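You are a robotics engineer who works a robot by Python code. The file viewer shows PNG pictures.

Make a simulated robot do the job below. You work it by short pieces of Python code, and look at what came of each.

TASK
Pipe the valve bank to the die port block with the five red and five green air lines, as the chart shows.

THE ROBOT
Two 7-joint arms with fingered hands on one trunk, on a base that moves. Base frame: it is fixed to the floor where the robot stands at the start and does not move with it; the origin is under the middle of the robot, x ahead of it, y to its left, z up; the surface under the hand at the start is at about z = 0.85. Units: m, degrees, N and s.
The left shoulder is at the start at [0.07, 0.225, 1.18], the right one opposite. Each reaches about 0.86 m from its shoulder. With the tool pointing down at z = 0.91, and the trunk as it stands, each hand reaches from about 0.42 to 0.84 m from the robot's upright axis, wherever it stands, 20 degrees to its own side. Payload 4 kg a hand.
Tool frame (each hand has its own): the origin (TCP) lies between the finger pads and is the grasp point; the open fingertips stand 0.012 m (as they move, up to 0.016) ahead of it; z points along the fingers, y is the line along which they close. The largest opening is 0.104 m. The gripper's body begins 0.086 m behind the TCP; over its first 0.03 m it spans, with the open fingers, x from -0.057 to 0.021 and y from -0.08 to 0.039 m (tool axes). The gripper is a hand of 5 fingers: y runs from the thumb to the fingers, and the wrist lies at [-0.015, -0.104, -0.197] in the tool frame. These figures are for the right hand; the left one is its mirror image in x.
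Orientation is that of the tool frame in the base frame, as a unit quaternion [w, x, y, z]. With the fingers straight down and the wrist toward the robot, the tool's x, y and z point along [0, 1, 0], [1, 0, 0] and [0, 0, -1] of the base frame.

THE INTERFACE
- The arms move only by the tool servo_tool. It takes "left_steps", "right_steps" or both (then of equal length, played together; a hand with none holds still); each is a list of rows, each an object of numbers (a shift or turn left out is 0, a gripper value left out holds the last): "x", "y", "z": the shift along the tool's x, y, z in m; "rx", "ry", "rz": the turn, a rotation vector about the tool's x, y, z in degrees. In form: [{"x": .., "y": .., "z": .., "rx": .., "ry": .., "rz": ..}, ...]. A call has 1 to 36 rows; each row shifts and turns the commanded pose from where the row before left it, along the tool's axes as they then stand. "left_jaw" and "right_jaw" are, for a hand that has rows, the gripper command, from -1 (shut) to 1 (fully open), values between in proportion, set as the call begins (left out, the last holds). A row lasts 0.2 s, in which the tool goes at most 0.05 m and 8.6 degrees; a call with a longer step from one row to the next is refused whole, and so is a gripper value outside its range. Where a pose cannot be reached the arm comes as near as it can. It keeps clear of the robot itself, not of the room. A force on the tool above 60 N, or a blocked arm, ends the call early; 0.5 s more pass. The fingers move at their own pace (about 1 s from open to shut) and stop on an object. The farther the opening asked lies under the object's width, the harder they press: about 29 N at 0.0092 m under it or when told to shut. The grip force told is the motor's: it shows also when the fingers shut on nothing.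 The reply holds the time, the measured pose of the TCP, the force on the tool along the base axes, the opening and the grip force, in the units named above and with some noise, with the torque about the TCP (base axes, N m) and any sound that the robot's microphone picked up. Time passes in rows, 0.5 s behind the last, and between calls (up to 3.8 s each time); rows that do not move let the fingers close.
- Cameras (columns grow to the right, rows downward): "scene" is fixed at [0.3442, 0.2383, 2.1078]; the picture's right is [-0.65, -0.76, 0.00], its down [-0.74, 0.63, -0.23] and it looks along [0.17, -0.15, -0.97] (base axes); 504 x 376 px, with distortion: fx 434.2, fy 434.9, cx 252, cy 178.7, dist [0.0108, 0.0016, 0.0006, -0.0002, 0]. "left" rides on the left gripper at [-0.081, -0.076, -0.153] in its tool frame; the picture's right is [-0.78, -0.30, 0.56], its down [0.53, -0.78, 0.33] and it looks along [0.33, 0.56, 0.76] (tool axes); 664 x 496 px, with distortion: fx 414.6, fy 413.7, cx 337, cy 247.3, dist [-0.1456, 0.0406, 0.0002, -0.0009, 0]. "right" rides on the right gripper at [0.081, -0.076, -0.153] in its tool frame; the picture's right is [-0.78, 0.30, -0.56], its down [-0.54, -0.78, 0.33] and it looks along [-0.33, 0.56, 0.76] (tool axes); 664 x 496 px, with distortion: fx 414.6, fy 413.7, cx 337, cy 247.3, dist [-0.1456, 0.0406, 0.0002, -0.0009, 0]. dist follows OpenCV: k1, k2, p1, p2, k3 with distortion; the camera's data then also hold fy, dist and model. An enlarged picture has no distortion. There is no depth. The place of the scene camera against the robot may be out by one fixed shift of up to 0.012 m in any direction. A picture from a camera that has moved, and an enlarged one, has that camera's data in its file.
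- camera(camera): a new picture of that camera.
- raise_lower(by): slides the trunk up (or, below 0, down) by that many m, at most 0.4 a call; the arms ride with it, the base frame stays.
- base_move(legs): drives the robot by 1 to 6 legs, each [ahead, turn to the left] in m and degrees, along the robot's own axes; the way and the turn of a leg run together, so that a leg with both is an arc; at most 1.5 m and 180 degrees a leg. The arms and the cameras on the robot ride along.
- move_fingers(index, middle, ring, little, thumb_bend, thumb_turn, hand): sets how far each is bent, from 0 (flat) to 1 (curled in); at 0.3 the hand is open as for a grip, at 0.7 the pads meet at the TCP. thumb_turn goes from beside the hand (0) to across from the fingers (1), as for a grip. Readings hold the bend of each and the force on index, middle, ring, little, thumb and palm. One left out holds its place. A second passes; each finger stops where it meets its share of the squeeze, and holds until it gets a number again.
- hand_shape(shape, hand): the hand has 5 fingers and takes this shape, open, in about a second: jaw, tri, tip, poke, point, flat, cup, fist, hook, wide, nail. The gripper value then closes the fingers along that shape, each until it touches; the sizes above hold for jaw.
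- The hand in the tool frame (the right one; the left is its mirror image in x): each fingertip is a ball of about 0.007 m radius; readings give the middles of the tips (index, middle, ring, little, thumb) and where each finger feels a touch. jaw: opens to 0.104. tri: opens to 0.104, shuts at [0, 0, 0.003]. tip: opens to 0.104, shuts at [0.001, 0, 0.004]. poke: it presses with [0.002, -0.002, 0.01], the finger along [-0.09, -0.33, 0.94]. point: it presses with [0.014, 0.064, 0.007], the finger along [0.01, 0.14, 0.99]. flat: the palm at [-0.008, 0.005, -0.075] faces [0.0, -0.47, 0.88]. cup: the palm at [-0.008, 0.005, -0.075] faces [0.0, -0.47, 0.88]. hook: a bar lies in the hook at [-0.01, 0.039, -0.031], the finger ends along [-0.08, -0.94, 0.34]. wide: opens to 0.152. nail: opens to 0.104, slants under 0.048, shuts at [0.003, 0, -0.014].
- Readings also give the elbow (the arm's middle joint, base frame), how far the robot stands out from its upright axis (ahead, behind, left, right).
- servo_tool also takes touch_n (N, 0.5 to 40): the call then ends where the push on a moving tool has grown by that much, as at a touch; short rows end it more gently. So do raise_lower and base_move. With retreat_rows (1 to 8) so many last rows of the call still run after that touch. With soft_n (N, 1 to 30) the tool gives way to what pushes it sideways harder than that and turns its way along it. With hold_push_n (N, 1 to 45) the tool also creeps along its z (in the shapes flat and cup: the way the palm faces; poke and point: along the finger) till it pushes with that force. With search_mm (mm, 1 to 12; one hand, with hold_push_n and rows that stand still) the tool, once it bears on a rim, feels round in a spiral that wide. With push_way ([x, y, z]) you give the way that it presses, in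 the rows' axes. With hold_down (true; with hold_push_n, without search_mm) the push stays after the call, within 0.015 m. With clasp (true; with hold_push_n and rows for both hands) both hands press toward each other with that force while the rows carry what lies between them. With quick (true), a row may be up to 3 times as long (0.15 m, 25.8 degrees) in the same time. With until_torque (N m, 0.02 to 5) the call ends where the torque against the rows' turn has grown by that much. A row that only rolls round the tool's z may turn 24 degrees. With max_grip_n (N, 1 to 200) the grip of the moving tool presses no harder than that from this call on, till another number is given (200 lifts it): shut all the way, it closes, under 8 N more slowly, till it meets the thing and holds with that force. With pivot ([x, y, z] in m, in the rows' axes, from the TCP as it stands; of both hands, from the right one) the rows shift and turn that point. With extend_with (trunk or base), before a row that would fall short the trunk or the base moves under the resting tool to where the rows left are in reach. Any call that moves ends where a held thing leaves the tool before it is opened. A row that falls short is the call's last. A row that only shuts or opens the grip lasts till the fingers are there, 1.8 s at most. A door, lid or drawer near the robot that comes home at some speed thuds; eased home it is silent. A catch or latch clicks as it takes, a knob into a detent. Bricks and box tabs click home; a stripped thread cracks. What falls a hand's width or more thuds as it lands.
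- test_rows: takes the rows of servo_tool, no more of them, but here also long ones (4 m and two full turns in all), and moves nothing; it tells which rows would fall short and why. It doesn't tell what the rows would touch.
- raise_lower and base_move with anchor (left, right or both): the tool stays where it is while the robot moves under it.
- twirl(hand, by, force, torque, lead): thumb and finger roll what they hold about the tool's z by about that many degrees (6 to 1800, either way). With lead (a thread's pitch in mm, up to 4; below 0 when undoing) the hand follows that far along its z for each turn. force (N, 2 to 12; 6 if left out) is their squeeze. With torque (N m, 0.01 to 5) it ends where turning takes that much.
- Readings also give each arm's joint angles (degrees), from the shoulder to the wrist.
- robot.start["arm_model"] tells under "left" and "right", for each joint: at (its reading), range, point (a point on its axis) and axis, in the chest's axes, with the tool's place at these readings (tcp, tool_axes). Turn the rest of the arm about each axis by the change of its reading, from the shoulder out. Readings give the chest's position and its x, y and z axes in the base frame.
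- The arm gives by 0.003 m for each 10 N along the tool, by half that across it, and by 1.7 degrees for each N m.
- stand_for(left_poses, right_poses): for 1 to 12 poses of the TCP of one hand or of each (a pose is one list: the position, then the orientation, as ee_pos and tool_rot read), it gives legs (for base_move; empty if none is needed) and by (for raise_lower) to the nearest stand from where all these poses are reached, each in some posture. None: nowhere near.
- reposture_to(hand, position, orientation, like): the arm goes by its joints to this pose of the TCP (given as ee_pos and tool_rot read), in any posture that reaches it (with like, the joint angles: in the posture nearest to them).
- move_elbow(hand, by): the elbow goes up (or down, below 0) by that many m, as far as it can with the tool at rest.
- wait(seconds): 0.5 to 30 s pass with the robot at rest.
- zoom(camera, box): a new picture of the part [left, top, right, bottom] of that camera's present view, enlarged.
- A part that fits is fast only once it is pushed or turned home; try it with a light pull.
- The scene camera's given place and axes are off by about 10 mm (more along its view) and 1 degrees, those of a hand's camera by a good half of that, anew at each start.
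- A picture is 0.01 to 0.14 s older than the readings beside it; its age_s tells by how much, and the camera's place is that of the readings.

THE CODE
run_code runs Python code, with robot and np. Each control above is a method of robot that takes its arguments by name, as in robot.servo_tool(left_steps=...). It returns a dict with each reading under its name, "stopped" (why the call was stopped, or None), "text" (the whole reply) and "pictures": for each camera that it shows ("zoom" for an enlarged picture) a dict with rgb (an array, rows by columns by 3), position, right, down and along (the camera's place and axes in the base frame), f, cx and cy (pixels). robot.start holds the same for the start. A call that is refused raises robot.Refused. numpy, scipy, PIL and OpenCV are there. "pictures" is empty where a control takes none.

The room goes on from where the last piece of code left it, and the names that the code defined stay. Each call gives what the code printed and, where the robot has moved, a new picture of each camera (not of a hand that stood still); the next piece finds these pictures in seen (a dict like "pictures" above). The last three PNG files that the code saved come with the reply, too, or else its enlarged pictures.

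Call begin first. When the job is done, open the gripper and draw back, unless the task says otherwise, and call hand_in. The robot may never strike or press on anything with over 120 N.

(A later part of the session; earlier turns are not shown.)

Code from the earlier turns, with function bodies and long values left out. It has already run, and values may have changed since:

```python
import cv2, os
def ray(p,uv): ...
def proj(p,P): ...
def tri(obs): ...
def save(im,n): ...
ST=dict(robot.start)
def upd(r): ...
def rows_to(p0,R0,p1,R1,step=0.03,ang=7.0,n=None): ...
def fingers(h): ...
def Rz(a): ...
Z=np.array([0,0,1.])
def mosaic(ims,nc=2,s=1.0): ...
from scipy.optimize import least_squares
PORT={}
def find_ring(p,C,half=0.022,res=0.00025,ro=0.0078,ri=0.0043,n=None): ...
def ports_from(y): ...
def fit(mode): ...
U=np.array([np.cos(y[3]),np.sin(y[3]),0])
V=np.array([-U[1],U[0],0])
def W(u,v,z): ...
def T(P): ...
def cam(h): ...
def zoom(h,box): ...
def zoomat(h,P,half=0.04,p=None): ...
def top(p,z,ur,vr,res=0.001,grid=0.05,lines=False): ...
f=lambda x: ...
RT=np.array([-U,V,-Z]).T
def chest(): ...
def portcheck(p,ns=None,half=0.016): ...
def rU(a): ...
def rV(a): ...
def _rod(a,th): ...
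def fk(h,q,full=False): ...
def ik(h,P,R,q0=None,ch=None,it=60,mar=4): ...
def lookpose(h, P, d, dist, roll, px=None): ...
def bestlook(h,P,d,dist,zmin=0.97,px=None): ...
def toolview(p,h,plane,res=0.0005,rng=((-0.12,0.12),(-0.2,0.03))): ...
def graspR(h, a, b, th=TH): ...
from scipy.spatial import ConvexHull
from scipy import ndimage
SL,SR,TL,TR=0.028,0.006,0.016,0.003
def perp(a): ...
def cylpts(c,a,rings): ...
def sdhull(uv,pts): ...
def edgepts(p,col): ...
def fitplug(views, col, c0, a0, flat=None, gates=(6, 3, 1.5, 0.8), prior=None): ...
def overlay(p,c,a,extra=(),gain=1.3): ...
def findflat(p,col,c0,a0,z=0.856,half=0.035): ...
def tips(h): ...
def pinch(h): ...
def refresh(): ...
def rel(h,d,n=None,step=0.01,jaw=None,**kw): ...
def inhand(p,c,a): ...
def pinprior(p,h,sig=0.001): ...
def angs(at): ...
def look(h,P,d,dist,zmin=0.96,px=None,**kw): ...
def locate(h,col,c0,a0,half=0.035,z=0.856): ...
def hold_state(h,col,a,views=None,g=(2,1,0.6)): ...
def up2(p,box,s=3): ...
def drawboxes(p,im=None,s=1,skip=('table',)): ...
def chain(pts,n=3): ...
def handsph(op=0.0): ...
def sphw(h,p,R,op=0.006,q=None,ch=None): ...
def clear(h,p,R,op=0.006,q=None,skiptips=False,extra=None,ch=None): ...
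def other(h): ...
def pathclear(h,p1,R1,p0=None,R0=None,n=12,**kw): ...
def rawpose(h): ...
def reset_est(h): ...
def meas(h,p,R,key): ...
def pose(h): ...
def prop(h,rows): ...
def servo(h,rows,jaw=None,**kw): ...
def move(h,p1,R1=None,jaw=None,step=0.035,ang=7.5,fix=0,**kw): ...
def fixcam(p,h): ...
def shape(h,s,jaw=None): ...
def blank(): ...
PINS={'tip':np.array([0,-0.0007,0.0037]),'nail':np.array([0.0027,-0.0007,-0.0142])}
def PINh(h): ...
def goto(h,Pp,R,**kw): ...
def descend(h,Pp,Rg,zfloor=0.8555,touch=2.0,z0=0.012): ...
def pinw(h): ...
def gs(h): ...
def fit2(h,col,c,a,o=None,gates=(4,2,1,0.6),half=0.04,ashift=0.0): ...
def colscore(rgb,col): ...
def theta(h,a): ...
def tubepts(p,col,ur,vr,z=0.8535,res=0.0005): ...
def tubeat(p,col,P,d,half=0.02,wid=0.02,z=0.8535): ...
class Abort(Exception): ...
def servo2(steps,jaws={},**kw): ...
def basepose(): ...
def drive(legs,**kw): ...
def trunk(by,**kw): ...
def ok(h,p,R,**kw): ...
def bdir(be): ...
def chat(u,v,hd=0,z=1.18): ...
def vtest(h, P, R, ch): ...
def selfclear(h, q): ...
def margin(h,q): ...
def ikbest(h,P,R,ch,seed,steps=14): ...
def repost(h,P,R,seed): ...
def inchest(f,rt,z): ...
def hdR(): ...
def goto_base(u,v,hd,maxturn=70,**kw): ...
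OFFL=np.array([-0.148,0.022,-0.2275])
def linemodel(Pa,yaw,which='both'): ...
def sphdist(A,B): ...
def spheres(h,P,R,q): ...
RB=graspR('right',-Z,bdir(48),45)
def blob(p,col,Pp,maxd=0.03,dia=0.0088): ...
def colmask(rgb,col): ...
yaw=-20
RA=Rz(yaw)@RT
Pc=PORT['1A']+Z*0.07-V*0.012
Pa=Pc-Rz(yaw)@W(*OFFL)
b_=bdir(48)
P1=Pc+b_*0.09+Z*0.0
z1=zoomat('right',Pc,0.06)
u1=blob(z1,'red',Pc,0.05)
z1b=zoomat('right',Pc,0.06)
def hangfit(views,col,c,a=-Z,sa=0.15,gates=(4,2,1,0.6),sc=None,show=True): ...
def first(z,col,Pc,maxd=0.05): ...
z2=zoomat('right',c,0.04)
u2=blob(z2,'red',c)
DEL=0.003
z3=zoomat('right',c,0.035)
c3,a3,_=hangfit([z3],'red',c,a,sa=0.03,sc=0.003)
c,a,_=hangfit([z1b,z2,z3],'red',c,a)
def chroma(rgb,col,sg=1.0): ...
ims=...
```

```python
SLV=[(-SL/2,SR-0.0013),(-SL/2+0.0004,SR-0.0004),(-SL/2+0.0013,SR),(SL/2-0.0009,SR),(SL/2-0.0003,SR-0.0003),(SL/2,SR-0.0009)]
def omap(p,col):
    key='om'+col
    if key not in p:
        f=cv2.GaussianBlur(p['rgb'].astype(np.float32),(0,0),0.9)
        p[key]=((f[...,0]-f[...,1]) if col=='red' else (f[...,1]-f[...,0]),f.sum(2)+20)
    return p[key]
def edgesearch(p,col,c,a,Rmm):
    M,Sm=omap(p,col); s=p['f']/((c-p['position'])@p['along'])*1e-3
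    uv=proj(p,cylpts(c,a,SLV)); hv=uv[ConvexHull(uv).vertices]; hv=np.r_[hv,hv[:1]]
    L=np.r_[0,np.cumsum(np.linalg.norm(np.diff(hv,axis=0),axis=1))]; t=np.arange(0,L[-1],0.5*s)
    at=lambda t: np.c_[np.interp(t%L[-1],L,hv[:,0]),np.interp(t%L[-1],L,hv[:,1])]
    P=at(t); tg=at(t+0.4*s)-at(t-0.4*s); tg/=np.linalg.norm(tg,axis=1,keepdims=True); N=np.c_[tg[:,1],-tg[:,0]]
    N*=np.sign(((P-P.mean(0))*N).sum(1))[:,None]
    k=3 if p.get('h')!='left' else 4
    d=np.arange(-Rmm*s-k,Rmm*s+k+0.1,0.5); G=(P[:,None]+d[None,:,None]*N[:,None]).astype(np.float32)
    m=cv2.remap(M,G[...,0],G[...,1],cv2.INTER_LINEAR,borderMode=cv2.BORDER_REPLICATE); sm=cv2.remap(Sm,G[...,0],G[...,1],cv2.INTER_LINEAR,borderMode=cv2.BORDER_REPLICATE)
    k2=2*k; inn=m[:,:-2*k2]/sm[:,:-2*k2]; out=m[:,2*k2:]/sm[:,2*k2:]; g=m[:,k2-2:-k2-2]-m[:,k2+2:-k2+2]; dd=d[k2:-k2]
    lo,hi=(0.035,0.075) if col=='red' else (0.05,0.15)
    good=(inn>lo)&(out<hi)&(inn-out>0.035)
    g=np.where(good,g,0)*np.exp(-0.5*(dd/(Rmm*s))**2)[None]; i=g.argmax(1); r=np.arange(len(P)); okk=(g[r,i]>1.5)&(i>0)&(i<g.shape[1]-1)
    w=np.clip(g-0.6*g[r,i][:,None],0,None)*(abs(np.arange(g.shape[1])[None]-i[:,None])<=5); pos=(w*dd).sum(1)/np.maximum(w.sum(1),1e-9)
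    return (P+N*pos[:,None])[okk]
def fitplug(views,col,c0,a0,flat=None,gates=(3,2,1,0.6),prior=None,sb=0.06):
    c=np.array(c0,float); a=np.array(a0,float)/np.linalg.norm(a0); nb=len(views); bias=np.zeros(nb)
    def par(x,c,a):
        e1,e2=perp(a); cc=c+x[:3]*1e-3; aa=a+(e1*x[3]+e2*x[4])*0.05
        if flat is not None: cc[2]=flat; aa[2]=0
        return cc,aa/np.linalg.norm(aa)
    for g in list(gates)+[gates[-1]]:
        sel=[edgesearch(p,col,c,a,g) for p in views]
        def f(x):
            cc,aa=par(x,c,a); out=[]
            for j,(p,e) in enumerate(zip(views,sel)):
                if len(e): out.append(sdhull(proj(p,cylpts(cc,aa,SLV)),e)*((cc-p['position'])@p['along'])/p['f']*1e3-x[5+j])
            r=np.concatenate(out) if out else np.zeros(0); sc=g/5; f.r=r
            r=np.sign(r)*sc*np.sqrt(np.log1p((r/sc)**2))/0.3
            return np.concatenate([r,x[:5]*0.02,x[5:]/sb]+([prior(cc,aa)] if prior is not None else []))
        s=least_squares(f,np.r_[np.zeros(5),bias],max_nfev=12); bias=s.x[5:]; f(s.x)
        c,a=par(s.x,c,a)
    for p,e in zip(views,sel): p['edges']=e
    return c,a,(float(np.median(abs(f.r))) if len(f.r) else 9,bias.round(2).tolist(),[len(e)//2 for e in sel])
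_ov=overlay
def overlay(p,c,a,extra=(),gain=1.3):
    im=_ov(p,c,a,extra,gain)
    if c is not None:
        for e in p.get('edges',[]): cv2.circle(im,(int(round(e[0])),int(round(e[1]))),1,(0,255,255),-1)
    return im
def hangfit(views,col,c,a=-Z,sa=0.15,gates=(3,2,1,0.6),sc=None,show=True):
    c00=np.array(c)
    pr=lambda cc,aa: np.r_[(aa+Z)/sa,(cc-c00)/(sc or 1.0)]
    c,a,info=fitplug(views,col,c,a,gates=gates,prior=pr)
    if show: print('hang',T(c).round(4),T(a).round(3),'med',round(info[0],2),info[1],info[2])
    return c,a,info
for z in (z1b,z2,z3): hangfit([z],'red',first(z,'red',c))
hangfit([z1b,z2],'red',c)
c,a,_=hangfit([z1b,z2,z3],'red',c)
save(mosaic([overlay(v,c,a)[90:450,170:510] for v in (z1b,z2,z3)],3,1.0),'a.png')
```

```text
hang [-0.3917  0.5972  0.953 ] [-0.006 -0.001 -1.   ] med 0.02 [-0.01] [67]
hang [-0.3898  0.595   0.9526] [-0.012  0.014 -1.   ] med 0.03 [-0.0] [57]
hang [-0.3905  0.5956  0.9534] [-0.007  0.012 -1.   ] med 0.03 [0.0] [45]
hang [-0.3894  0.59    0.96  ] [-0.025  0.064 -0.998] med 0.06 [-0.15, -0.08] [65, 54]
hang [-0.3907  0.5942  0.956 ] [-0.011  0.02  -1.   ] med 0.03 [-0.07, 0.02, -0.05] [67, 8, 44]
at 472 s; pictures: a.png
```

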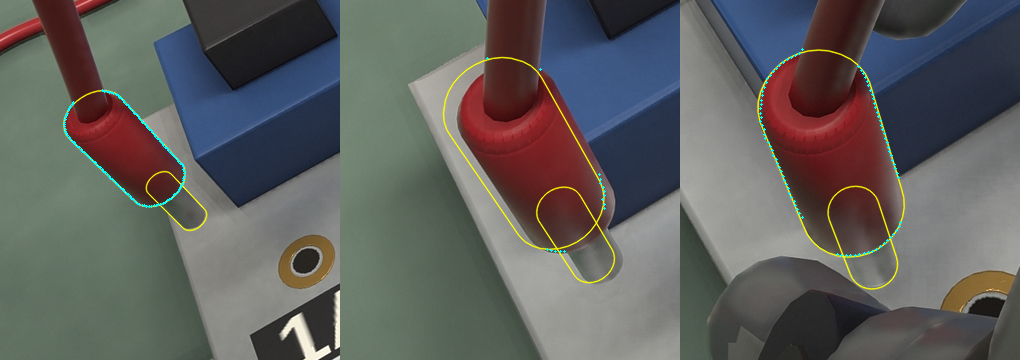

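```python
PINS['tip']=np.array([0.0005,-0.0005,0.003])
def see(h,col,c,a=-Z,half=0.035,sa=0.15,refind=False,show=True,prior=None):
    z=zoomat(h,c,half)
    if refind: c=first(z,col,c,0.025)
    c00=np.array(c); a00=np.array(a)
    pr=prior or (lambda cc,aa: np.r_[(aa-a00)/sa,(cc-c00)/0.02])
    c,a,info=fitplug([z],col,c,a,prior=pr); z['c'],z['a'],z['info']=c,a,info
    if show: print('see',T(c).round(4),T(a).round(3),'med',round(info[0],2),info[1],info[2])
    return c,a,z
def offs(h,c,a):
    p,R=pose(h); d=c-(p+R@PINh(h)); y=R[:,1]; n=np.cross(y,a); n/=np.linalg.norm(n); n*=np.sign(n@R[:,2])
    return np.array([d@n,d@y,d@a])*1e3
c,a,z=see('right','red',c); print(offs('right',c,a))
for i in range(3):
    o=offs('right',c,a)
    if abs(o[0]+0.4)<0.3 and abs(o[1])<0.7 and abs(o[2]-DEL*1e3)<1.2: break
    goto('right',c-a*DEL-b_*0.0004,RB,step=0.005); c,a,z=see('right','red',c); print(offs('right',c,a))
servo('right',[{}]*6,jaw=-1,max_grip_n=15); gs('right'); fingers('right')
cg,ag=c,a
c,a,z=see('right','red',c,a,sa=0.03); print(offs('right',c,a))
print(portcheck(cam('right'),['1A','1B','2A']))
save(overlay(z,c,a,[PORT['1A']]),'a.png')
```

```text
see [-0.3905  0.5955  0.9536] [-0.008  0.013 -1.   ] med 0.03 [0.0] [44]
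[2.1852 1.438  7.4538]
see [-0.3904  0.5958  0.9534] [-0.004  0.012 -1.   ] med 0.04 [0.0] [43]
[-0.3091  0.5653  3.0547]
right t 475.8 w 0.0071 F 6.4 f [0.2, 0.5, 0.8] touch []
right tip w 0.0071 F 6.4 bend [0.71, 1.0, 1.0, 1.0, 0.68, 1.0] ff [0.0, 0.0, 0.1, 0.0, 0.1, 0.0]
   tips [[0.0024, 0.0041, 0.0025], [-0.0081, -0.0017, -0.059], [-0.0247, -0.0052, -0.064], [-0.037, -0.0055, -0.07], [-0.0032, -0.0062, 0.001]]
see [-0.3866  0.5931  0.9472] [ 0.015  0.007 -1.   ] med 0.08 [-0.0] [23]
[-4.9174  1.6541  9.1615]
{}
at 476 s; pictures: scene, right, a.png
```

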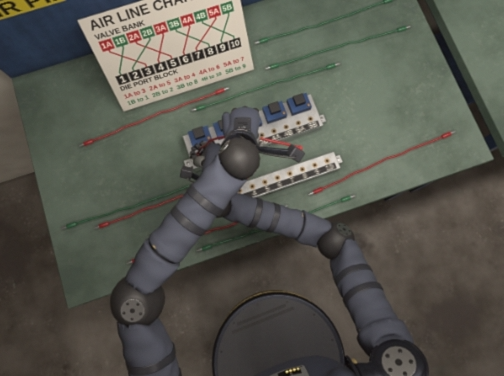

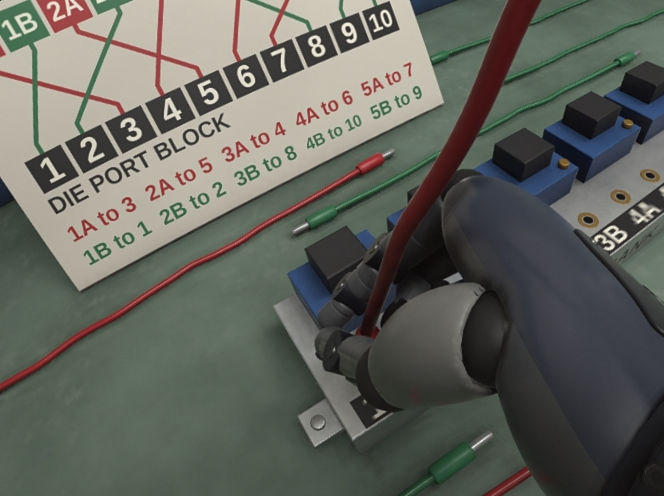

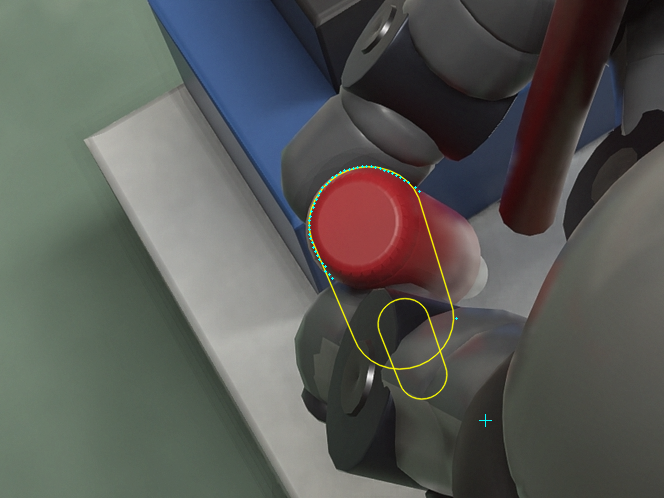

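```python
gs('right'); fingers('right')
servo('right',[{}]*3,jaw=-0.45); upd(robot.wait(seconds=1.5))
z=zoomat('right',cg,0.035); ims=[overlay(z,cg,ag)]
c,a,z=see('right','red',cg,refind=True); print(offs('right',c,a)); gs('left')
save(mosaic(ims+[overlay(z,c,a,tips('right')[[0,4]])],2,0.7),'a.png')
```

```text
right t 475.8 w 0.0071 F 6.4 f [0.2, 0.5, 0.8] touch []
right tip w 0.0071 F 6.4 bend [0.71, 1.0, 1.0, 1.0, 0.68, 1.0] ff [0.0, 0.0, 0.1, 0.0, 0.1, 0.0]
   tips [[0.0024, 0.0041, 0.0025], [-0.0081, -0.0017, -0.059], [-0.0247, -0.0052, -0.064], [-0.037, -0.0055, -0.07], [-0.0032, -0.0062, 0.001]]
see [-0.3906  0.5954  0.9532] [-0.251  0.12  -0.961] med 0.02 [-0.0] [48]
[-1.3894  0.2037  2.8169]
left t 480.4 w 0.0002 F 20.1 f [-0.5, 0.0, -0.5] touch []
at 480 s; pictures: scene, right, a.png
```

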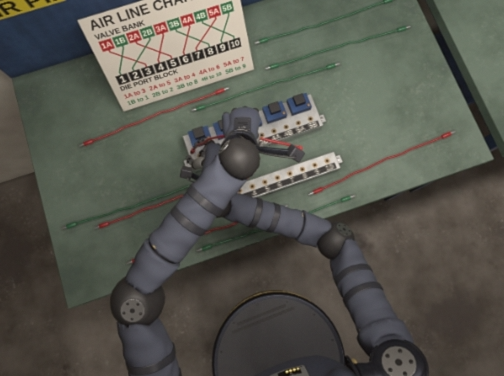

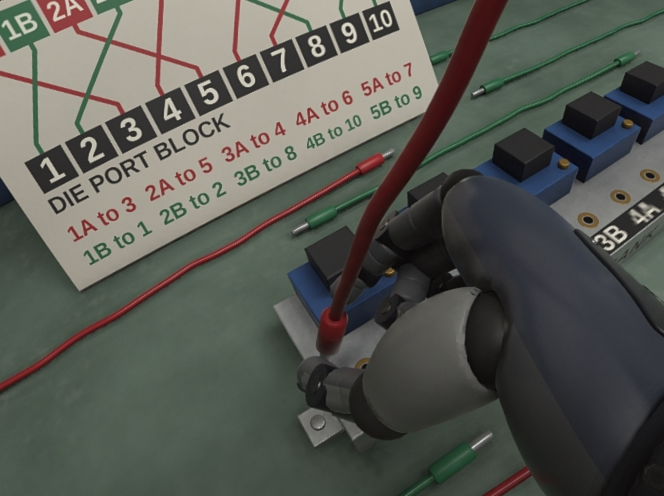

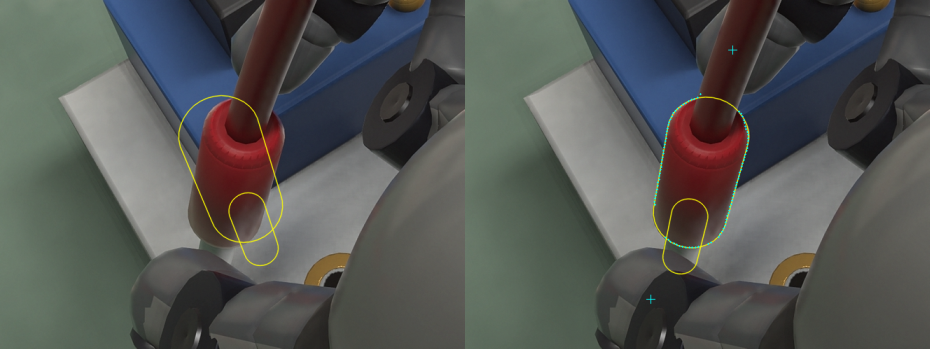

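```python
for i in range(3):
    upd(robot.wait(seconds=1.3)); c,a,z=see('right','red',c,-Z,refind=True)
print(offs('right',c,a))
servo('right',[{}]*3,jaw=-0.66); fingers('right')
c,a,z=see('right','red',c,a); print(offs('right',c,a)); ims=[overlay(z,c,a,tips('right')[[0,4]])]
save(mosaic(ims,2,0.8),'a.png')
```

```text
see [-0.391   0.5955  0.9537] [-0.253  0.123 -0.96 ] med 0.03 [-0.0] [46]
see [-0.3911  0.5956  0.9538] [-0.253  0.123 -0.959] med 0.02 [-0.0] [46]
see [-0.3911  0.5957  0.9537] [-0.253  0.122 -0.96 ] med 0.02 [-0.0] [46]
[-0.7416  0.0484  2.479 ]
right tip w 0.0183 F 0.0 bend [0.63, 0.93, 0.95, 0.96, 0.63, 1.0] ff [0.0, 0.1, 0.1, 0.1, 0.0, 0.1]
   tips [[0.0003, 0.0161, 0.0042], [-0.009, -0.0038, -0.0468], [-0.0249, -0.0058, -0.0558], [-0.0361, -0.0078, -0.062], [0.0, -0.0172, 0.003]]
see [-0.3902  0.5965  0.9535] [-0.254  0.124 -0.959] med 0.02 [-0.0] [41]
[-0.787   1.2307  2.5591]
at 486 s; pictures: scene, right, a.png
```

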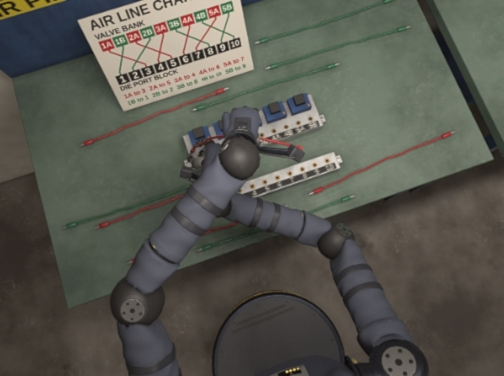

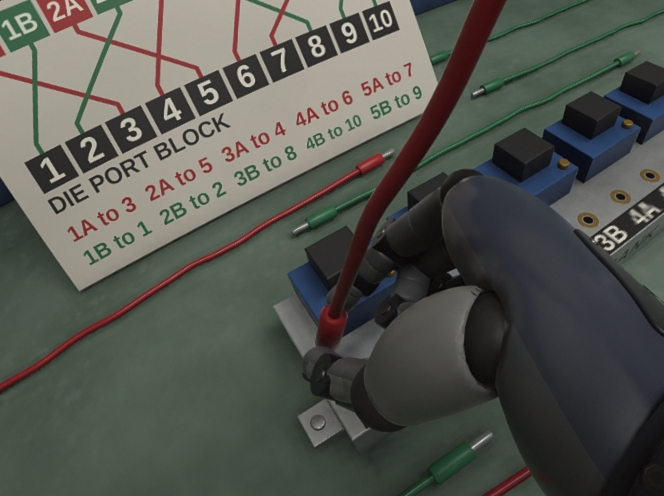

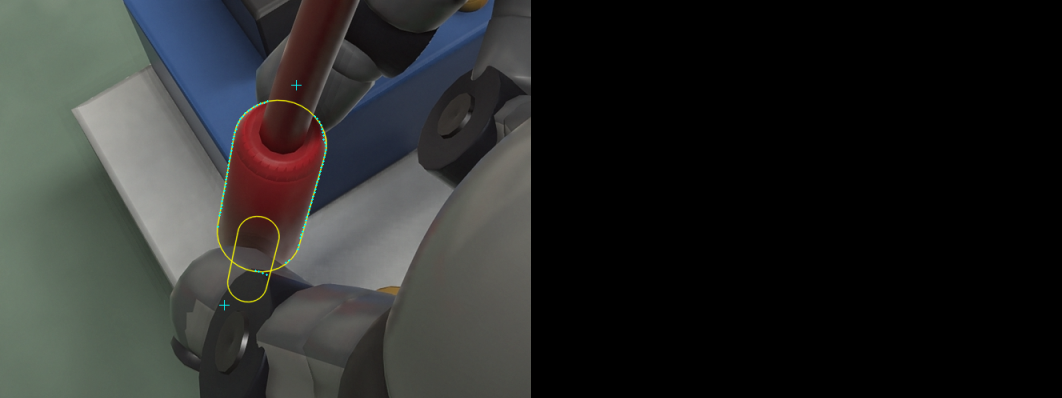

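```python
def center(h,col,c,a,b,th=45,dn=0.0,DEL=0.003,n=4,retarget=True):
    for i in range(n):
        R=graspR(h,a,b,th) if (retarget and i==0) else pose(h)[1]
        nn=np.cross(R[:,1],a); nn*=np.sign(nn@R[:,2])
        goto(h,c-a*DEL-nn*dn,R,step=0.006,ang=5); c,a,z=see(h,col,c,a,show=False); o=offs(h,c,a); print('offs',o.round(2),z['info'])
        if abs(o[0]-dn*1e3)<0.25 and abs(o[1])<0.8 and abs(o[2]-DEL*1e3)<1.2: break
    return c,a,z
def held(h,col,c,a,sa=0.06,show=True):
    z=zoomat(h,c,0.035); m=z['tp']+z['tR']@pinch(h); y=z['tR'][:,1]; a00=np.array(a); c00=np.array(c)
    pr=lambda cc,aa: np.r_[((m-cc)@y)/0.0008,(aa@y)/0.03,(aa-a00)/0.3,((cc-c00)@a00)/0.002]
    c,a,info=fitplug([z],col,c,a,prior=pr); z['info']=info
    if show: print('held t',ST['time_s'],'w',ST[h+'_grip_width'],'F',ST[h+'_finger_force'],'offs',offs(h,c,a).round(2),'th',round(theta(h,a),1),'a',T(a).round(3),round(info[0],2),info[2],np.array(ST[h+'_fingertips'])[[0,4]].tolist())
    return c,a,z
servo('right',[{}]*2,jaw=-0.6)
c,a,z=center('right','red',c,a,b_,45,dn=0.0002); ims=[overlay(z,c,a,tips('right')[[0,4]])]
for F in (3,6):
    servo('right',[{}]*5,jaw=-1,max_grip_n=F); gs('right'); c,a,z=held('right','red',c,a); ims.append(overlay(z,c,a,tips('right')[[0,4]]))
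save(mosaic(ims,3,0.6),'a.png')
```

```text
offs [ 0.52 -1.23  3.2 ] (0.03719649175772016, [-0.0], [42])
offs [ 0.33 -0.79  2.91] (0.03028183152798688, [-0.0], [42])
right t 490.6 w 0.0044 F 2.9 f [-1.3, 0.6, 0.1] touch [[0.0011, 0.006, 0.0044], [-0.0003, -0.0051, 0.0046]]
held t 490.6 w 0.0044 F 2.9 offs [0.38 1.14 1.61] th 44.0 a [-0.274  0.129 -0.953] 0.02 [31] [[0.0011, 0.0102, 0.0055], [0.0003, -0.0105, 0.0033]]
right t 491.7 w 0.0038 F 6.0 f [0.2, 0.6, 0.5] touch [[0.0019, 0.0055, 0.0037], [0.0, -0.005, 0.0039]]
held t 491.7 w 0.0038 F 6.0 offs [0.29 0.9  1.73] th 44.3 a [-0.266  0.129 -0.955] 0.03 [30] [[0.0013, 0.0108, 0.0041], [-0.0002, -0.0107, 0.004]]
at 492 s; pictures: scene, right, a.png
```

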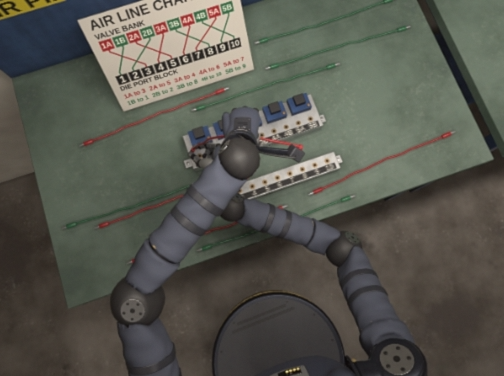

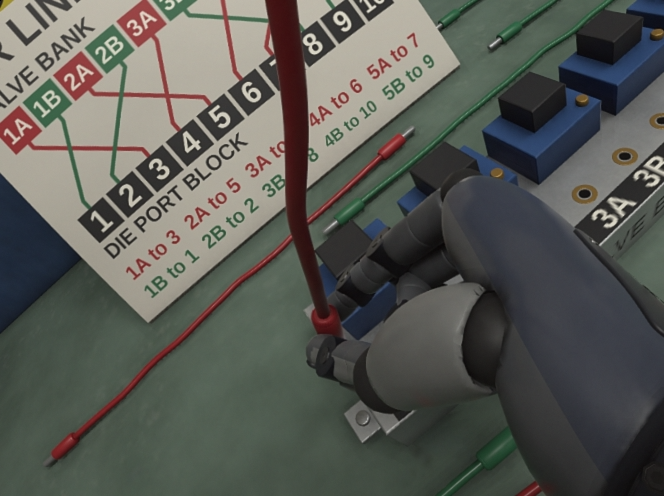

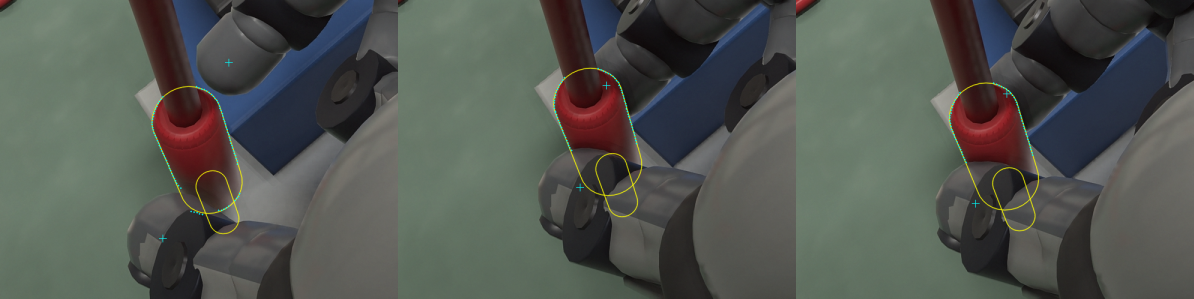

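```python
def both(tg,step=0.01,ang=5,settle=True,**kw):
    # tg: {hand:(p,R)} tool poses
    n=1
    for h,(p1,R1) in tg.items():
        p0,R0=pose(h); n=max(n,len(rows_to(p0,R0,p1,R1,step,ang)))
    st={h:rows_to(*pose(h),p1,R1,n=n)+([{}] if settle else []) for h,(p1,R1) in tg.items()}
    return servo2(st,**kw)
def intool(h,c,a):
    p,R=pose(h); return R.T@(c-p),R.T@a
def world(h,ct,at):
    p,R=pose(h); return p+R@ct,R@at
def tippose(ct,at,Ptip,b,h='right'):
    # tool pose that stands the plug upright with its tip end at Ptip, hand body toward b
    n=np.cross([0,1.,0],at); n/=np.linalg.norm(n); n*=np.sign(n[2])
    Mt=np.array([at,n,np.cross(at,n)]).T; Mw=np.array([-Z,-b,np.cross(-Z,-b)]).T; R=Mw@Mt.T
    return Ptip-R@(ct+at*(SL/2+TL)),R
def carry(h,ct,at,Ptip,b,follow=1.0,**kw):
    o='left' if h=='right' else 'right'
    c0,a0=world(h,ct,at); rear0=c0-a0*SL/2; p1,R1=tippose(ct,at,Ptip,b); d=(Ptip+Z*(SL+TL))-rear0
    tg={h:(p1,R1)}
    if follow: po,Ro=pose(o); tg[o]=(po+d*follow,Ro)
    return both(tg,**kw)
def ringfix(h,n,half=0.008):
    z=zoomat(h,PORT[n],0.035); o=find_ring(z,PORT[n],half=0.0105+half)
    if o is None: print('no ring'); return None,z
    print('ring',n,'score',round(o[1],2),'d',(T(o[2]-PORT[n])*1e3).round(2)); return (o[2] if o[1]>0.75 else None),z
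ct,at=intool('right',c,a)
carry('right',ct,at,PORT['1A']+b_*0.02+Z*0.008,b_)
c,a,z=held('right','red',*world('right',ct,at)); ct,at=intool('right',c,a)
Pr,zr=ringfix('right','1A'); gs('right')
save(mosaic([overlay(z,c,a),overlay(zr,None,None,[PORT['1A']]+([Pr] if Pr is not None else []))],2,0.7),'a.png')
```

```text
held t 493.1 w 0.0038 F 5.8 offs [0.3  1.12 1.83] th 40.1 a [-0.052  0.056 -0.997] 0.04 [31] [[0.0013, 0.0108, 0.0041], [-0.0002, -0.0107, 0.004]]
ring 1A score 0.55 d [ 1.4  -0.52  0.  ]
right t 493.1 w 0.0038 F 5.8 f [0.4, -1.0, 0.3] touch [[0.0018, 0.0053, 0.004], [-0.0002, -0.0049, 0.0035]]
at 493 s; pictures: scene, right, left, a.png
```

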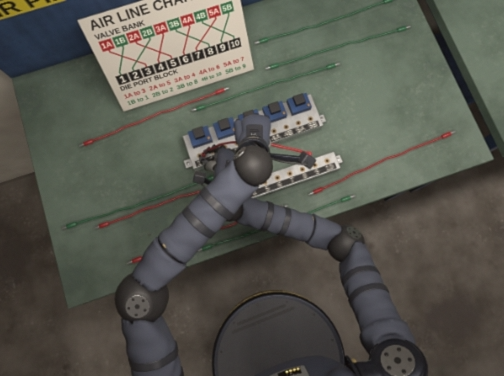

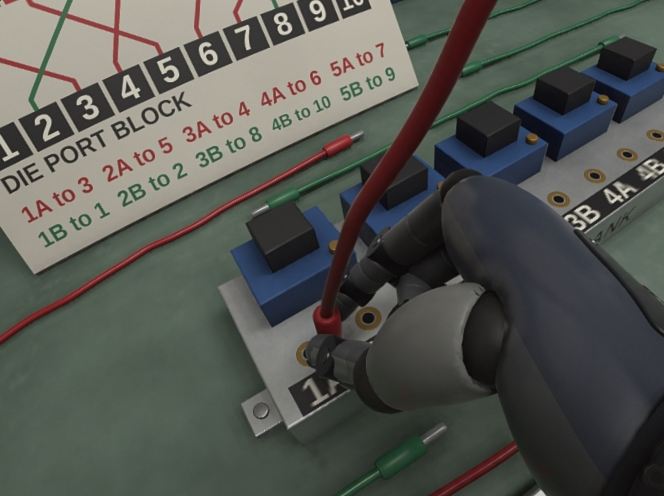

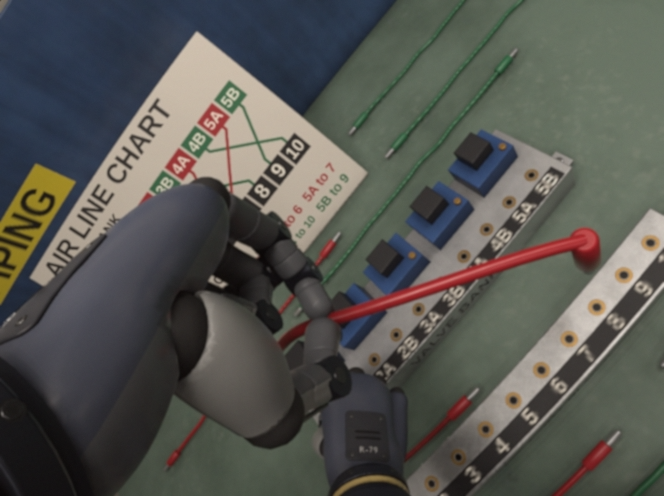

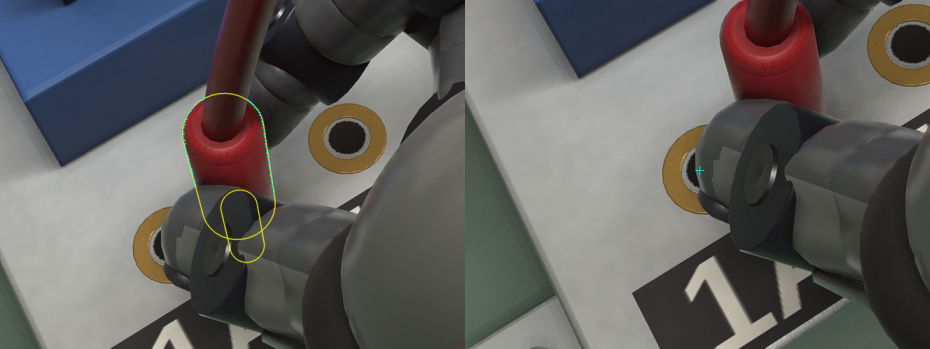

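```python
def portfix(h,n,show=True):
    z=zoomat(h,PORT[n]+U*0.01,0.065); ds=[];ws=[];nm=[]
    for k in PORT:
        dist=np.linalg.norm(PORT[k]-PORT[n])
        if dist>0.085: continue
        o=find_ring(z,PORT[k],half=0.0155,ri=0.0047)
        if o and o[1]>0.85: ds.append(o[2]-PORT[k]); ws.append(1/(0.03+dist)); nm.append((k,round(o[1],2),(T(ds[-1])[:2]*1e3).round(1).tolist()))
    if show: print('rings',nm)
    return (np.average(ds,0,ws) if ds else None),z
dP,zr=portfix('right','1A')
Pt=PORT['1A']+dP
carry('right',ct,at,Pt+Z*0.004,b_,step=0.008)
c,a,z=held('right','red',*world('right',ct,at)); ct,at=intool('right',c,a)
d2,zr=portfix('right','1A')
if d2 is not None: Pt=PORT['1A']+d2
tipw=c+a*(SL/2+TL); print('tip-port',(T(tipw-Pt)*1e3).round(2))
carry('right',ct,at,Pt+Z*0.003,b_,step=0.008,follow=0,settle=False)
pz=pose('right')[0][2]
r=both({h:(pose(h)[0]-Z*0.012,pose(h)[1]) for h in ('left','right')},step=0.002,settle=False,touch_n=2.5)
print('went',round(pz-pose('right')[0][2],4)); gs('right')
c,a,z=held('right','red',*world('right',ct,at)); print('tip-port',(T(c+a*(SL/2+TL)-Pt)*1e3).round(2))
save(overlay(z,c,a,[Pt]),'a.png')
```

```text
rings [('1B', 0.94, [1.5, -0.5])]
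held t 494.6 w 0.0038 F 5.4 offs [0.28 1.05 1.66] th 38.8 a [-0.016  0.015 -1.   ] 0.04 [31] [[0.0013, 0.0108, 0.0041], [-0.0002, -0.0107, 0.004]]
rings []
tip-port [-1.06  0.13  4.44]
touch
went 0.0089
right t 497.2 w 0.0037 F 5.6 f [1.0, -0.5, 1.0] touch [[0.0006, 0.0055, 0.0038], [0.0, -0.0066, 0.0042]]
held t 497.2 w 0.0037 F 5.6 offs [0.36 1.01 1.45] th 37.3 a [-0.014  0.021 -1.   ] 0.03 [31] [[0.0013, 0.0108, 0.0041], [-0.0002, -0.0107, 0.004]]
tip-port [-0.89  0.47 -5.71]
at 497 s; pictures: scene, right, left, a.png
```

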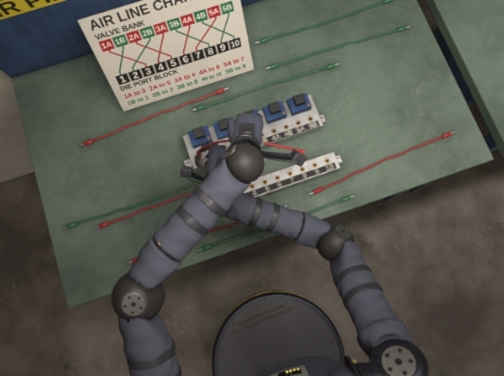

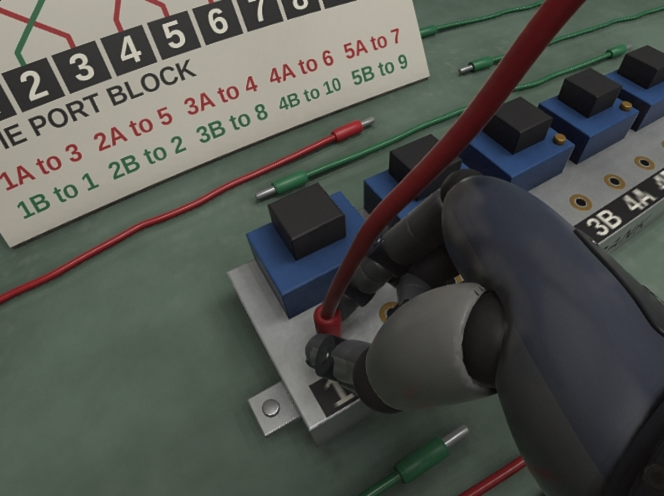

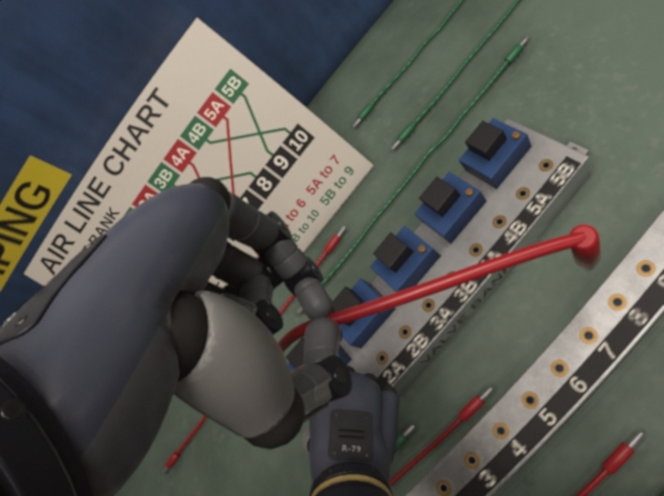

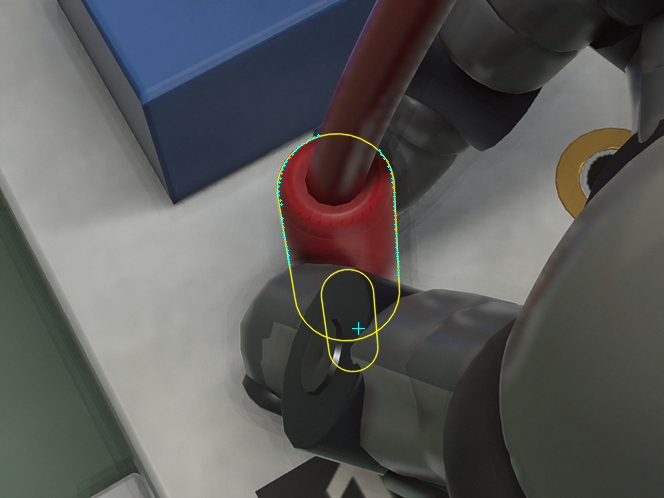

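```python
servo('right',[{}]*3,jaw=-1,max_grip_n=12); gs('right')
for k in range(9):
    r=both({h:(pose(h)[0]-Z*0.0015,pose(h)[1]) for h in ('left','right')},step=0.002,settle=False)
    ct,at=intool('right',c-Z*0.0015,a)
    c,a,z=held('right','red',*world('right',ct,at),show=False); print('tip-port',(T(c+a*(SL/2+TL)-Pt)*1e3).round(1),offs('right',c,a).round(1),T(a).round(2),'f',ST['right_ft_force'],'F',ST['right_finger_force'],'z',round(pinw('right')[2],4))
    if ST['right_ft_force'][2]>12: break
print(r['text'][-500:])
save(overlay(z,c,a,[Pt]),'a.png')
```

```text
right t 498.5 w 0.0038 F 12.0 f [-1.4, -0.9, 1.2] touch [[0.0005, 0.0074, 0.0038], [-0.0002, -0.0048, 0.0032]]
tip-port [-0.6  1.2 -6. ] [0.2 1.7 0.9] [-0.03  0.03 -1.  ] f [-0.4, 0.6, 1.8] F 12.2 z 0.9147
tip-port [ 0.1  1.7 -6.3] [0.4 1.9 0.3] [-0.03  0.03 -1.  ] f [-0.2, 0.1, 3.1] F 12.0 z 0.9143
tip-port [ 0.2  1.5 -7. ] [0.4 1.8 0.1] [-0.03  0.04 -1.  ] f [-0.6, 0.3, 3.7] F 11.8 z 0.9133
tip-port [-0.4  1.8 -8. ] [ 0.3  1.5 -0.1] [-0.05  0.06 -1.  ] f [1.0, -0.2, 3.9] F 11.5 z 0.9116
tip-port [ -0.3   1.  -10. ] [-0.   1.2  0.5] [-0.04  0.05 -1.  ] f [-0.2, 0.5, 3.7] F 11.9 z 0.9102
tip-port [ -0.1   0.4 -11.1] [-0.   1.1  0.4] [-0.02  0.03 -1.  ] f [-0.7, -0.7, 4.8] F 12.0 z 0.9092
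tip-port [ -0.3   0.5 -12.1] [0.  1.1 0.4] [-0.02  0.02 -1.  ] f [-0.9, -0.2, 5.1] F 11.3 z 0.9082
tip-port [ -0.1   0.5 -12.8] [0.1 1.1 0.2] [-0.01  0.02 -1.  ] f [-0.2, -0.1, 6.9] F 12.6 z 0.9073
tip-port [  0.1   0.7 -13.6] [0.2 1.2 0.1] [-0.    0.01 -1.  ] f [-1.2, -0.5, 7.2] F 12.2 z 0.9065
047, 0.0029]]
right_joint angles: [54.2, 6.3, -57.1, 74.6, 1.3, -77.0, 115.4]
right_elbow: [0.2614, 0.0302, 0.9971]
left joints allow a turn about the tool's z of: [60.0, -40.0]
right joints allow a turn about the tool's z of: [90.0, -180.0]
trunk travel left (down, up): [-0.677, 0.263]
robot x, y, heading: [0.024, 0.3783, -20.2]
stands out: [0.734, 0.27, 0.308, 0.322]
chest position: [0.0197, 0.3795, 1.1829]
chest axes: [[0.939, -0.3439, 0.0012], [0.3439, 0.939, 0.0001], [-0.0011, 0.0004, 1.0]]
at 505 s; pictures: scene, right, left, a.png
```

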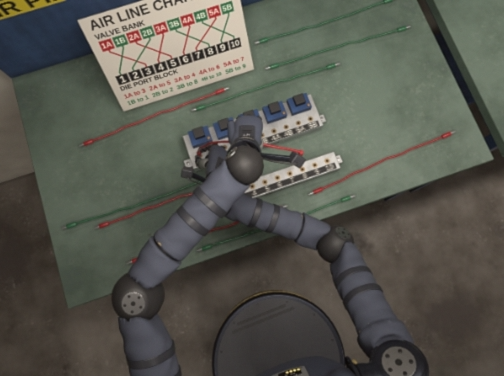

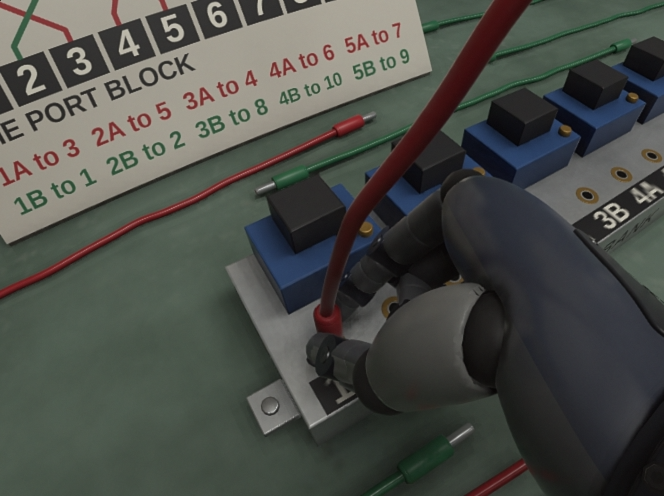

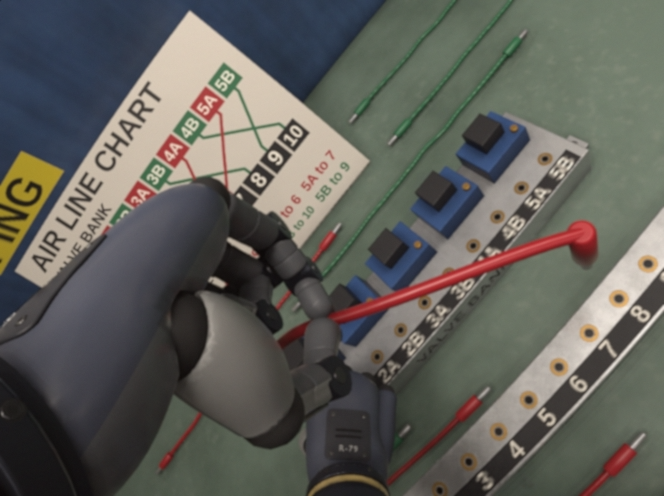

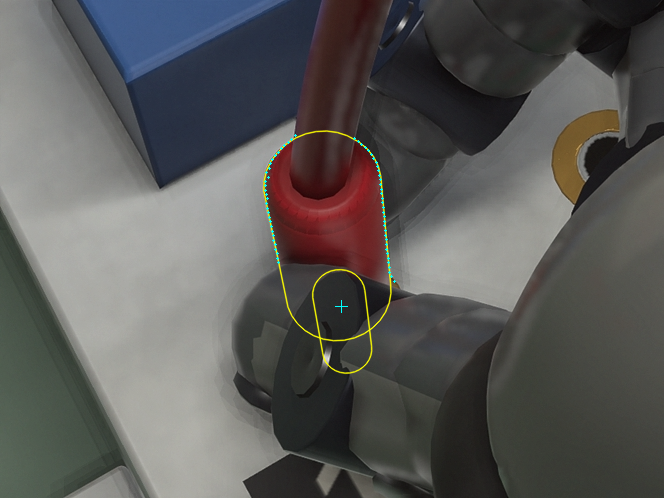

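```python
servo('right',[{}]*2,jaw=-1,max_grip_n=18); gs('right')
for k in range(7):
    r=both({h:(pose(h)[0]-Z*0.0012,pose(h)[1]) for h in ('right',)},step=0.002,settle=False)
    c,a,z=held('right','red',c,a,show=False); print('tip-port',(T(c+a*(SL/2+TL)-Pt)*1e3).round(1),offs('right',c,a).round(1),T(a).round(2),'f',ST['right_ft_force'],'F',ST['right_finger_force'],'z',round(pinw('right')[2],4),[k for k in r if k not in robot.start])
    if ST['right_ft_force'][2]>14: break
gs('right')
save(overlay(z,c,a,[Pt]),'a.png')
```

```text
right t 505.7 w 0.0042 F 18.3 f [-1.3, 0.3, 8.0] touch [[0.0012, 0.0063, 0.0041], [0.0006, -0.0055, 0.0031]]
tip-port [ -0.2   0.7 -13.2] [ 0.3  1.  -0.5] [-0.    0.01 -1.  ] f [-0.5, -0.3, 9.7] F 17.7 z 0.9064 ['right_touch', "right joints allow a turn about the tool's z of"]
tip-port [ -0.6   1.  -13.2] [ 0.4  0.9 -1. ] [-0.01  0.02 -1.  ] f [0.1, 0.0, 9.3] F 17.9 z 0.9059 ['right_touch', "right joints allow a turn about the tool's z of"]
tip-port [ -0.8   1.  -13.5] [ 0.5  0.9 -1.2] [-0.02  0.03 -1.  ] f [0.0, 0.3, 11.5] F 18.1 z 0.9054 ['right_touch', "right joints allow a turn about the tool's z of"]
tip-port [ -0.6   0.6 -13.9] [ 0.5  0.8 -1.5] [-0.02  0.03 -1.  ] f [-0.1, 0.1, 12.6] F 18.4 z 0.9047 ['right_touch', "right joints allow a turn about the tool's z of"]
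  >> heard: snap
tip-port [ -0.8   0.7 -14.8] [ 0.6  0.7 -1.7] [-0.02  0.03 -1.  ] f [-1.3, -0.4, 10.6] F 17.9 z 0.9036 ['right_touch', "right joints allow a turn about the tool's z of", 'heard']
tip-port [ -0.7   0.5 -15.8] [ 0.5  0.7 -1.7] [-0.01  0.03 -1.  ] f [-0.3, -0.7, 10.3] F 18.2 z 0.9027 ['right_touch', "right joints allow a turn about the tool's z of"]
tip-port [ -0.9   0.7 -16.8] [ 0.5  0.7 -1.7] [-0.02  0.04 -1.  ] f [0.7, -0.9, 11.3] F 18.3 z 0.9016 ['right_touch', "right joints allow a turn about the tool's z of"]
right t 509.1 w 0.0047 F 18.3 f [0.7, -0.9, 11.3] touch [[0.0011, 0.0064, 0.0044], [0.0014, -0.0051, 0.0031]]
at 509 s; pictures: scene, right, a.png
```

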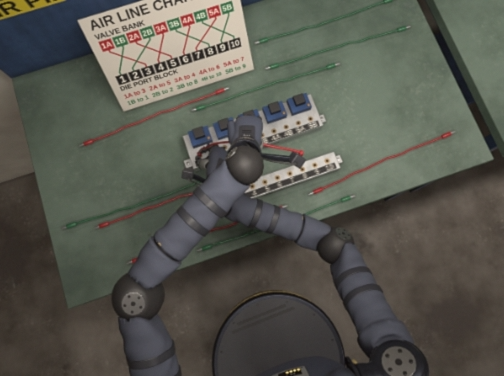

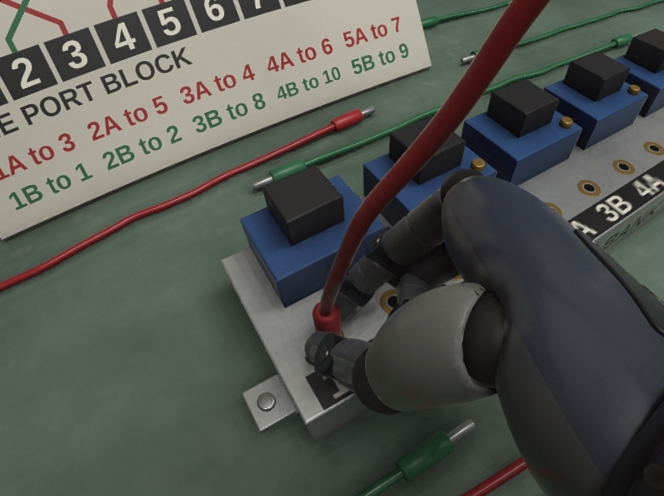

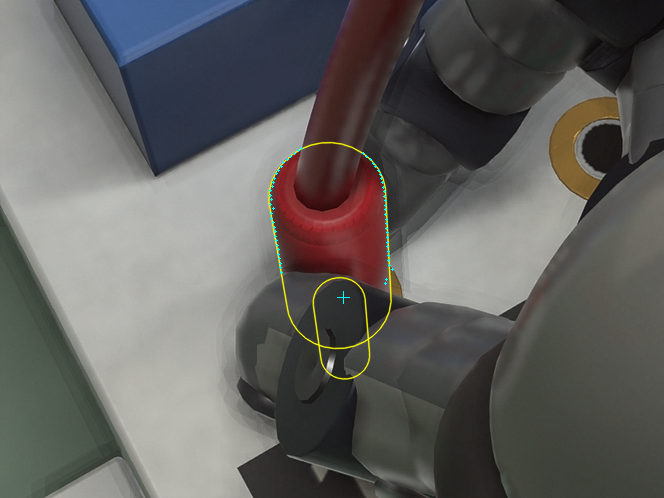

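```python
for k in range(8):
    r=rel('right',Z*0.0012,n=1)
    c,a,z=held('right','red',c,a,show=False); print('tip-port',(T(c+a*(SL/2+TL)-Pt)*1e3).round(1),'f',ST['right_ft_force'],'z',round(pinw('right')[2],4),r.get('heard'))
    if ST['right_ft_force'][2]<-3.5: break
rel('right',-Z*0.0012,n=1)
servo('right',[{}]*3,jaw=-0.6); gs('right')
rel('right',b_*0.03+Z*0.015,step=0.008); gs('right')
c,a,z=see('right','red',PORT['1A']+Z*0.014); print((T(c-PORT['1A'])*1e3).round(1))
save(overlay(z,c,a,[PORT['1A']]),'a.png')
```

```text
tip-port [ -0.8   0.8 -16.2] f [-0.8, -0.1, 11.5] z 0.9028 None
tip-port [ -0.8   0.8 -15.3] f [-0.1, -0.3, 9.6] z 0.904 None
tip-port [ -0.6   0.7 -14.8] f [-0.6, 0.5, 8.9] z 0.9046 None
tip-port [ -0.6   0.6 -14.1] f [0.5, -0.5, 6.0] z 0.9056 None
tip-port [ -0.6   0.8 -13.7] f [1.7, -0.2, 6.2] z 0.906 None
tip-port [ -0.5   0.9 -12.9] f [1.0, 0.4, 5.6] z 0.9072 None
tip-port [ -0.8   0.7 -12.9] f [1.5, 0.3, 3.1] z 0.907 None
tip-port [ -0.8   0.7 -12.6] f [1.5, -0.6, 1.3] z 0.9077 None
right t 514.5 w 0.0203 F 0.1 f [0.1, -0.6, -0.5] touch []
right t 515.9 w 0.0203 F 0.1 f [0.7, 0.8, -0.5] touch []
see [-0.3778  0.5946  0.9031] [-0.037 -0.081 -0.996] med 0.05 [-0.0] [47]
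[ 1.7 -0.  13.1]
at 516 s; pictures: scene, right, a.png
```

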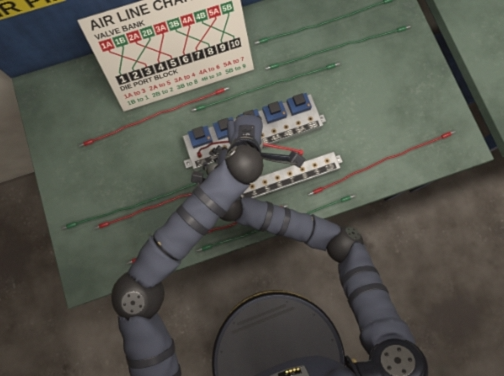

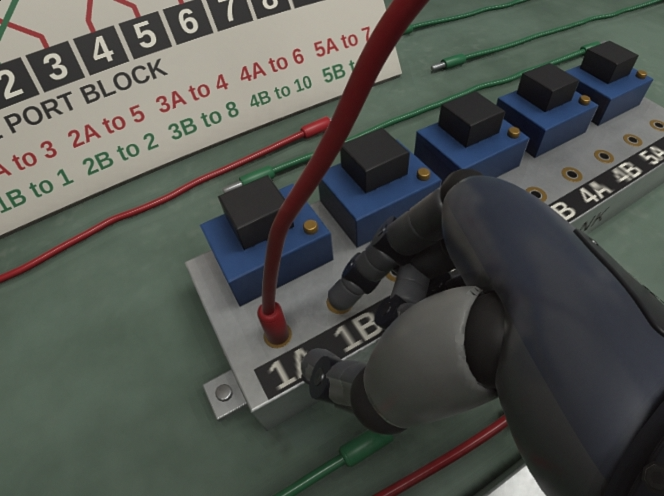

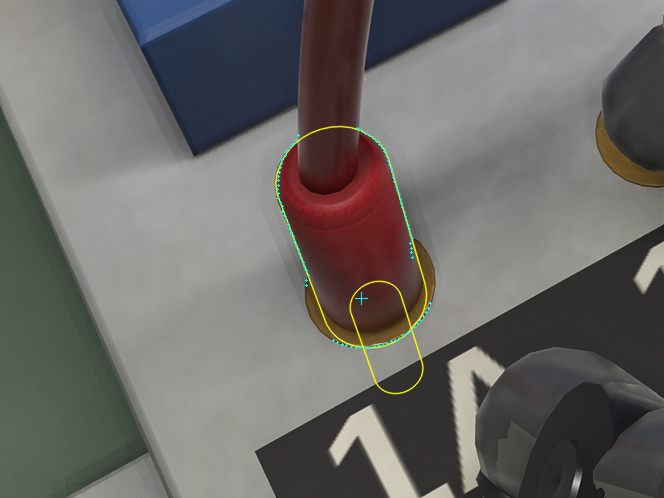

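```python
rel('right',b_*0.04+Z*0.03,step=0.02)
for d,dist in ((-U*0.5+V*0.8-Z*0.3,0.30),(-U*0.7+V*0.6-Z*0.3,0.32),(-U*0.3+V*0.9-Z*0.35,0.28)):
    b=bestlook('right',PORT['1A']+Z*0.01,d,dist,zmin=0.93,px=(220,260))
    if b is None: print(None); continue
    pc=pathclear('right',b[1],b[2]); print(T(b[1]),b[0],pc)
    if pc[0]>0.02 and ok('right',b[1],b[2]): move('right',b[1],b[2]); break
z=zoomat('right',PORT['1A']+Z*0.012,0.03)
save(overlay(z,PORT['1A']+Z*0.014,-Z,[PORT['1A']]),'a.png')
```

```text
[-0.2699  0.5278  0.9368] 95.44182572127706 (0.0331, 'thumb', 'die', 1.0)
at 520 s; pictures: scene, right, a.png
```

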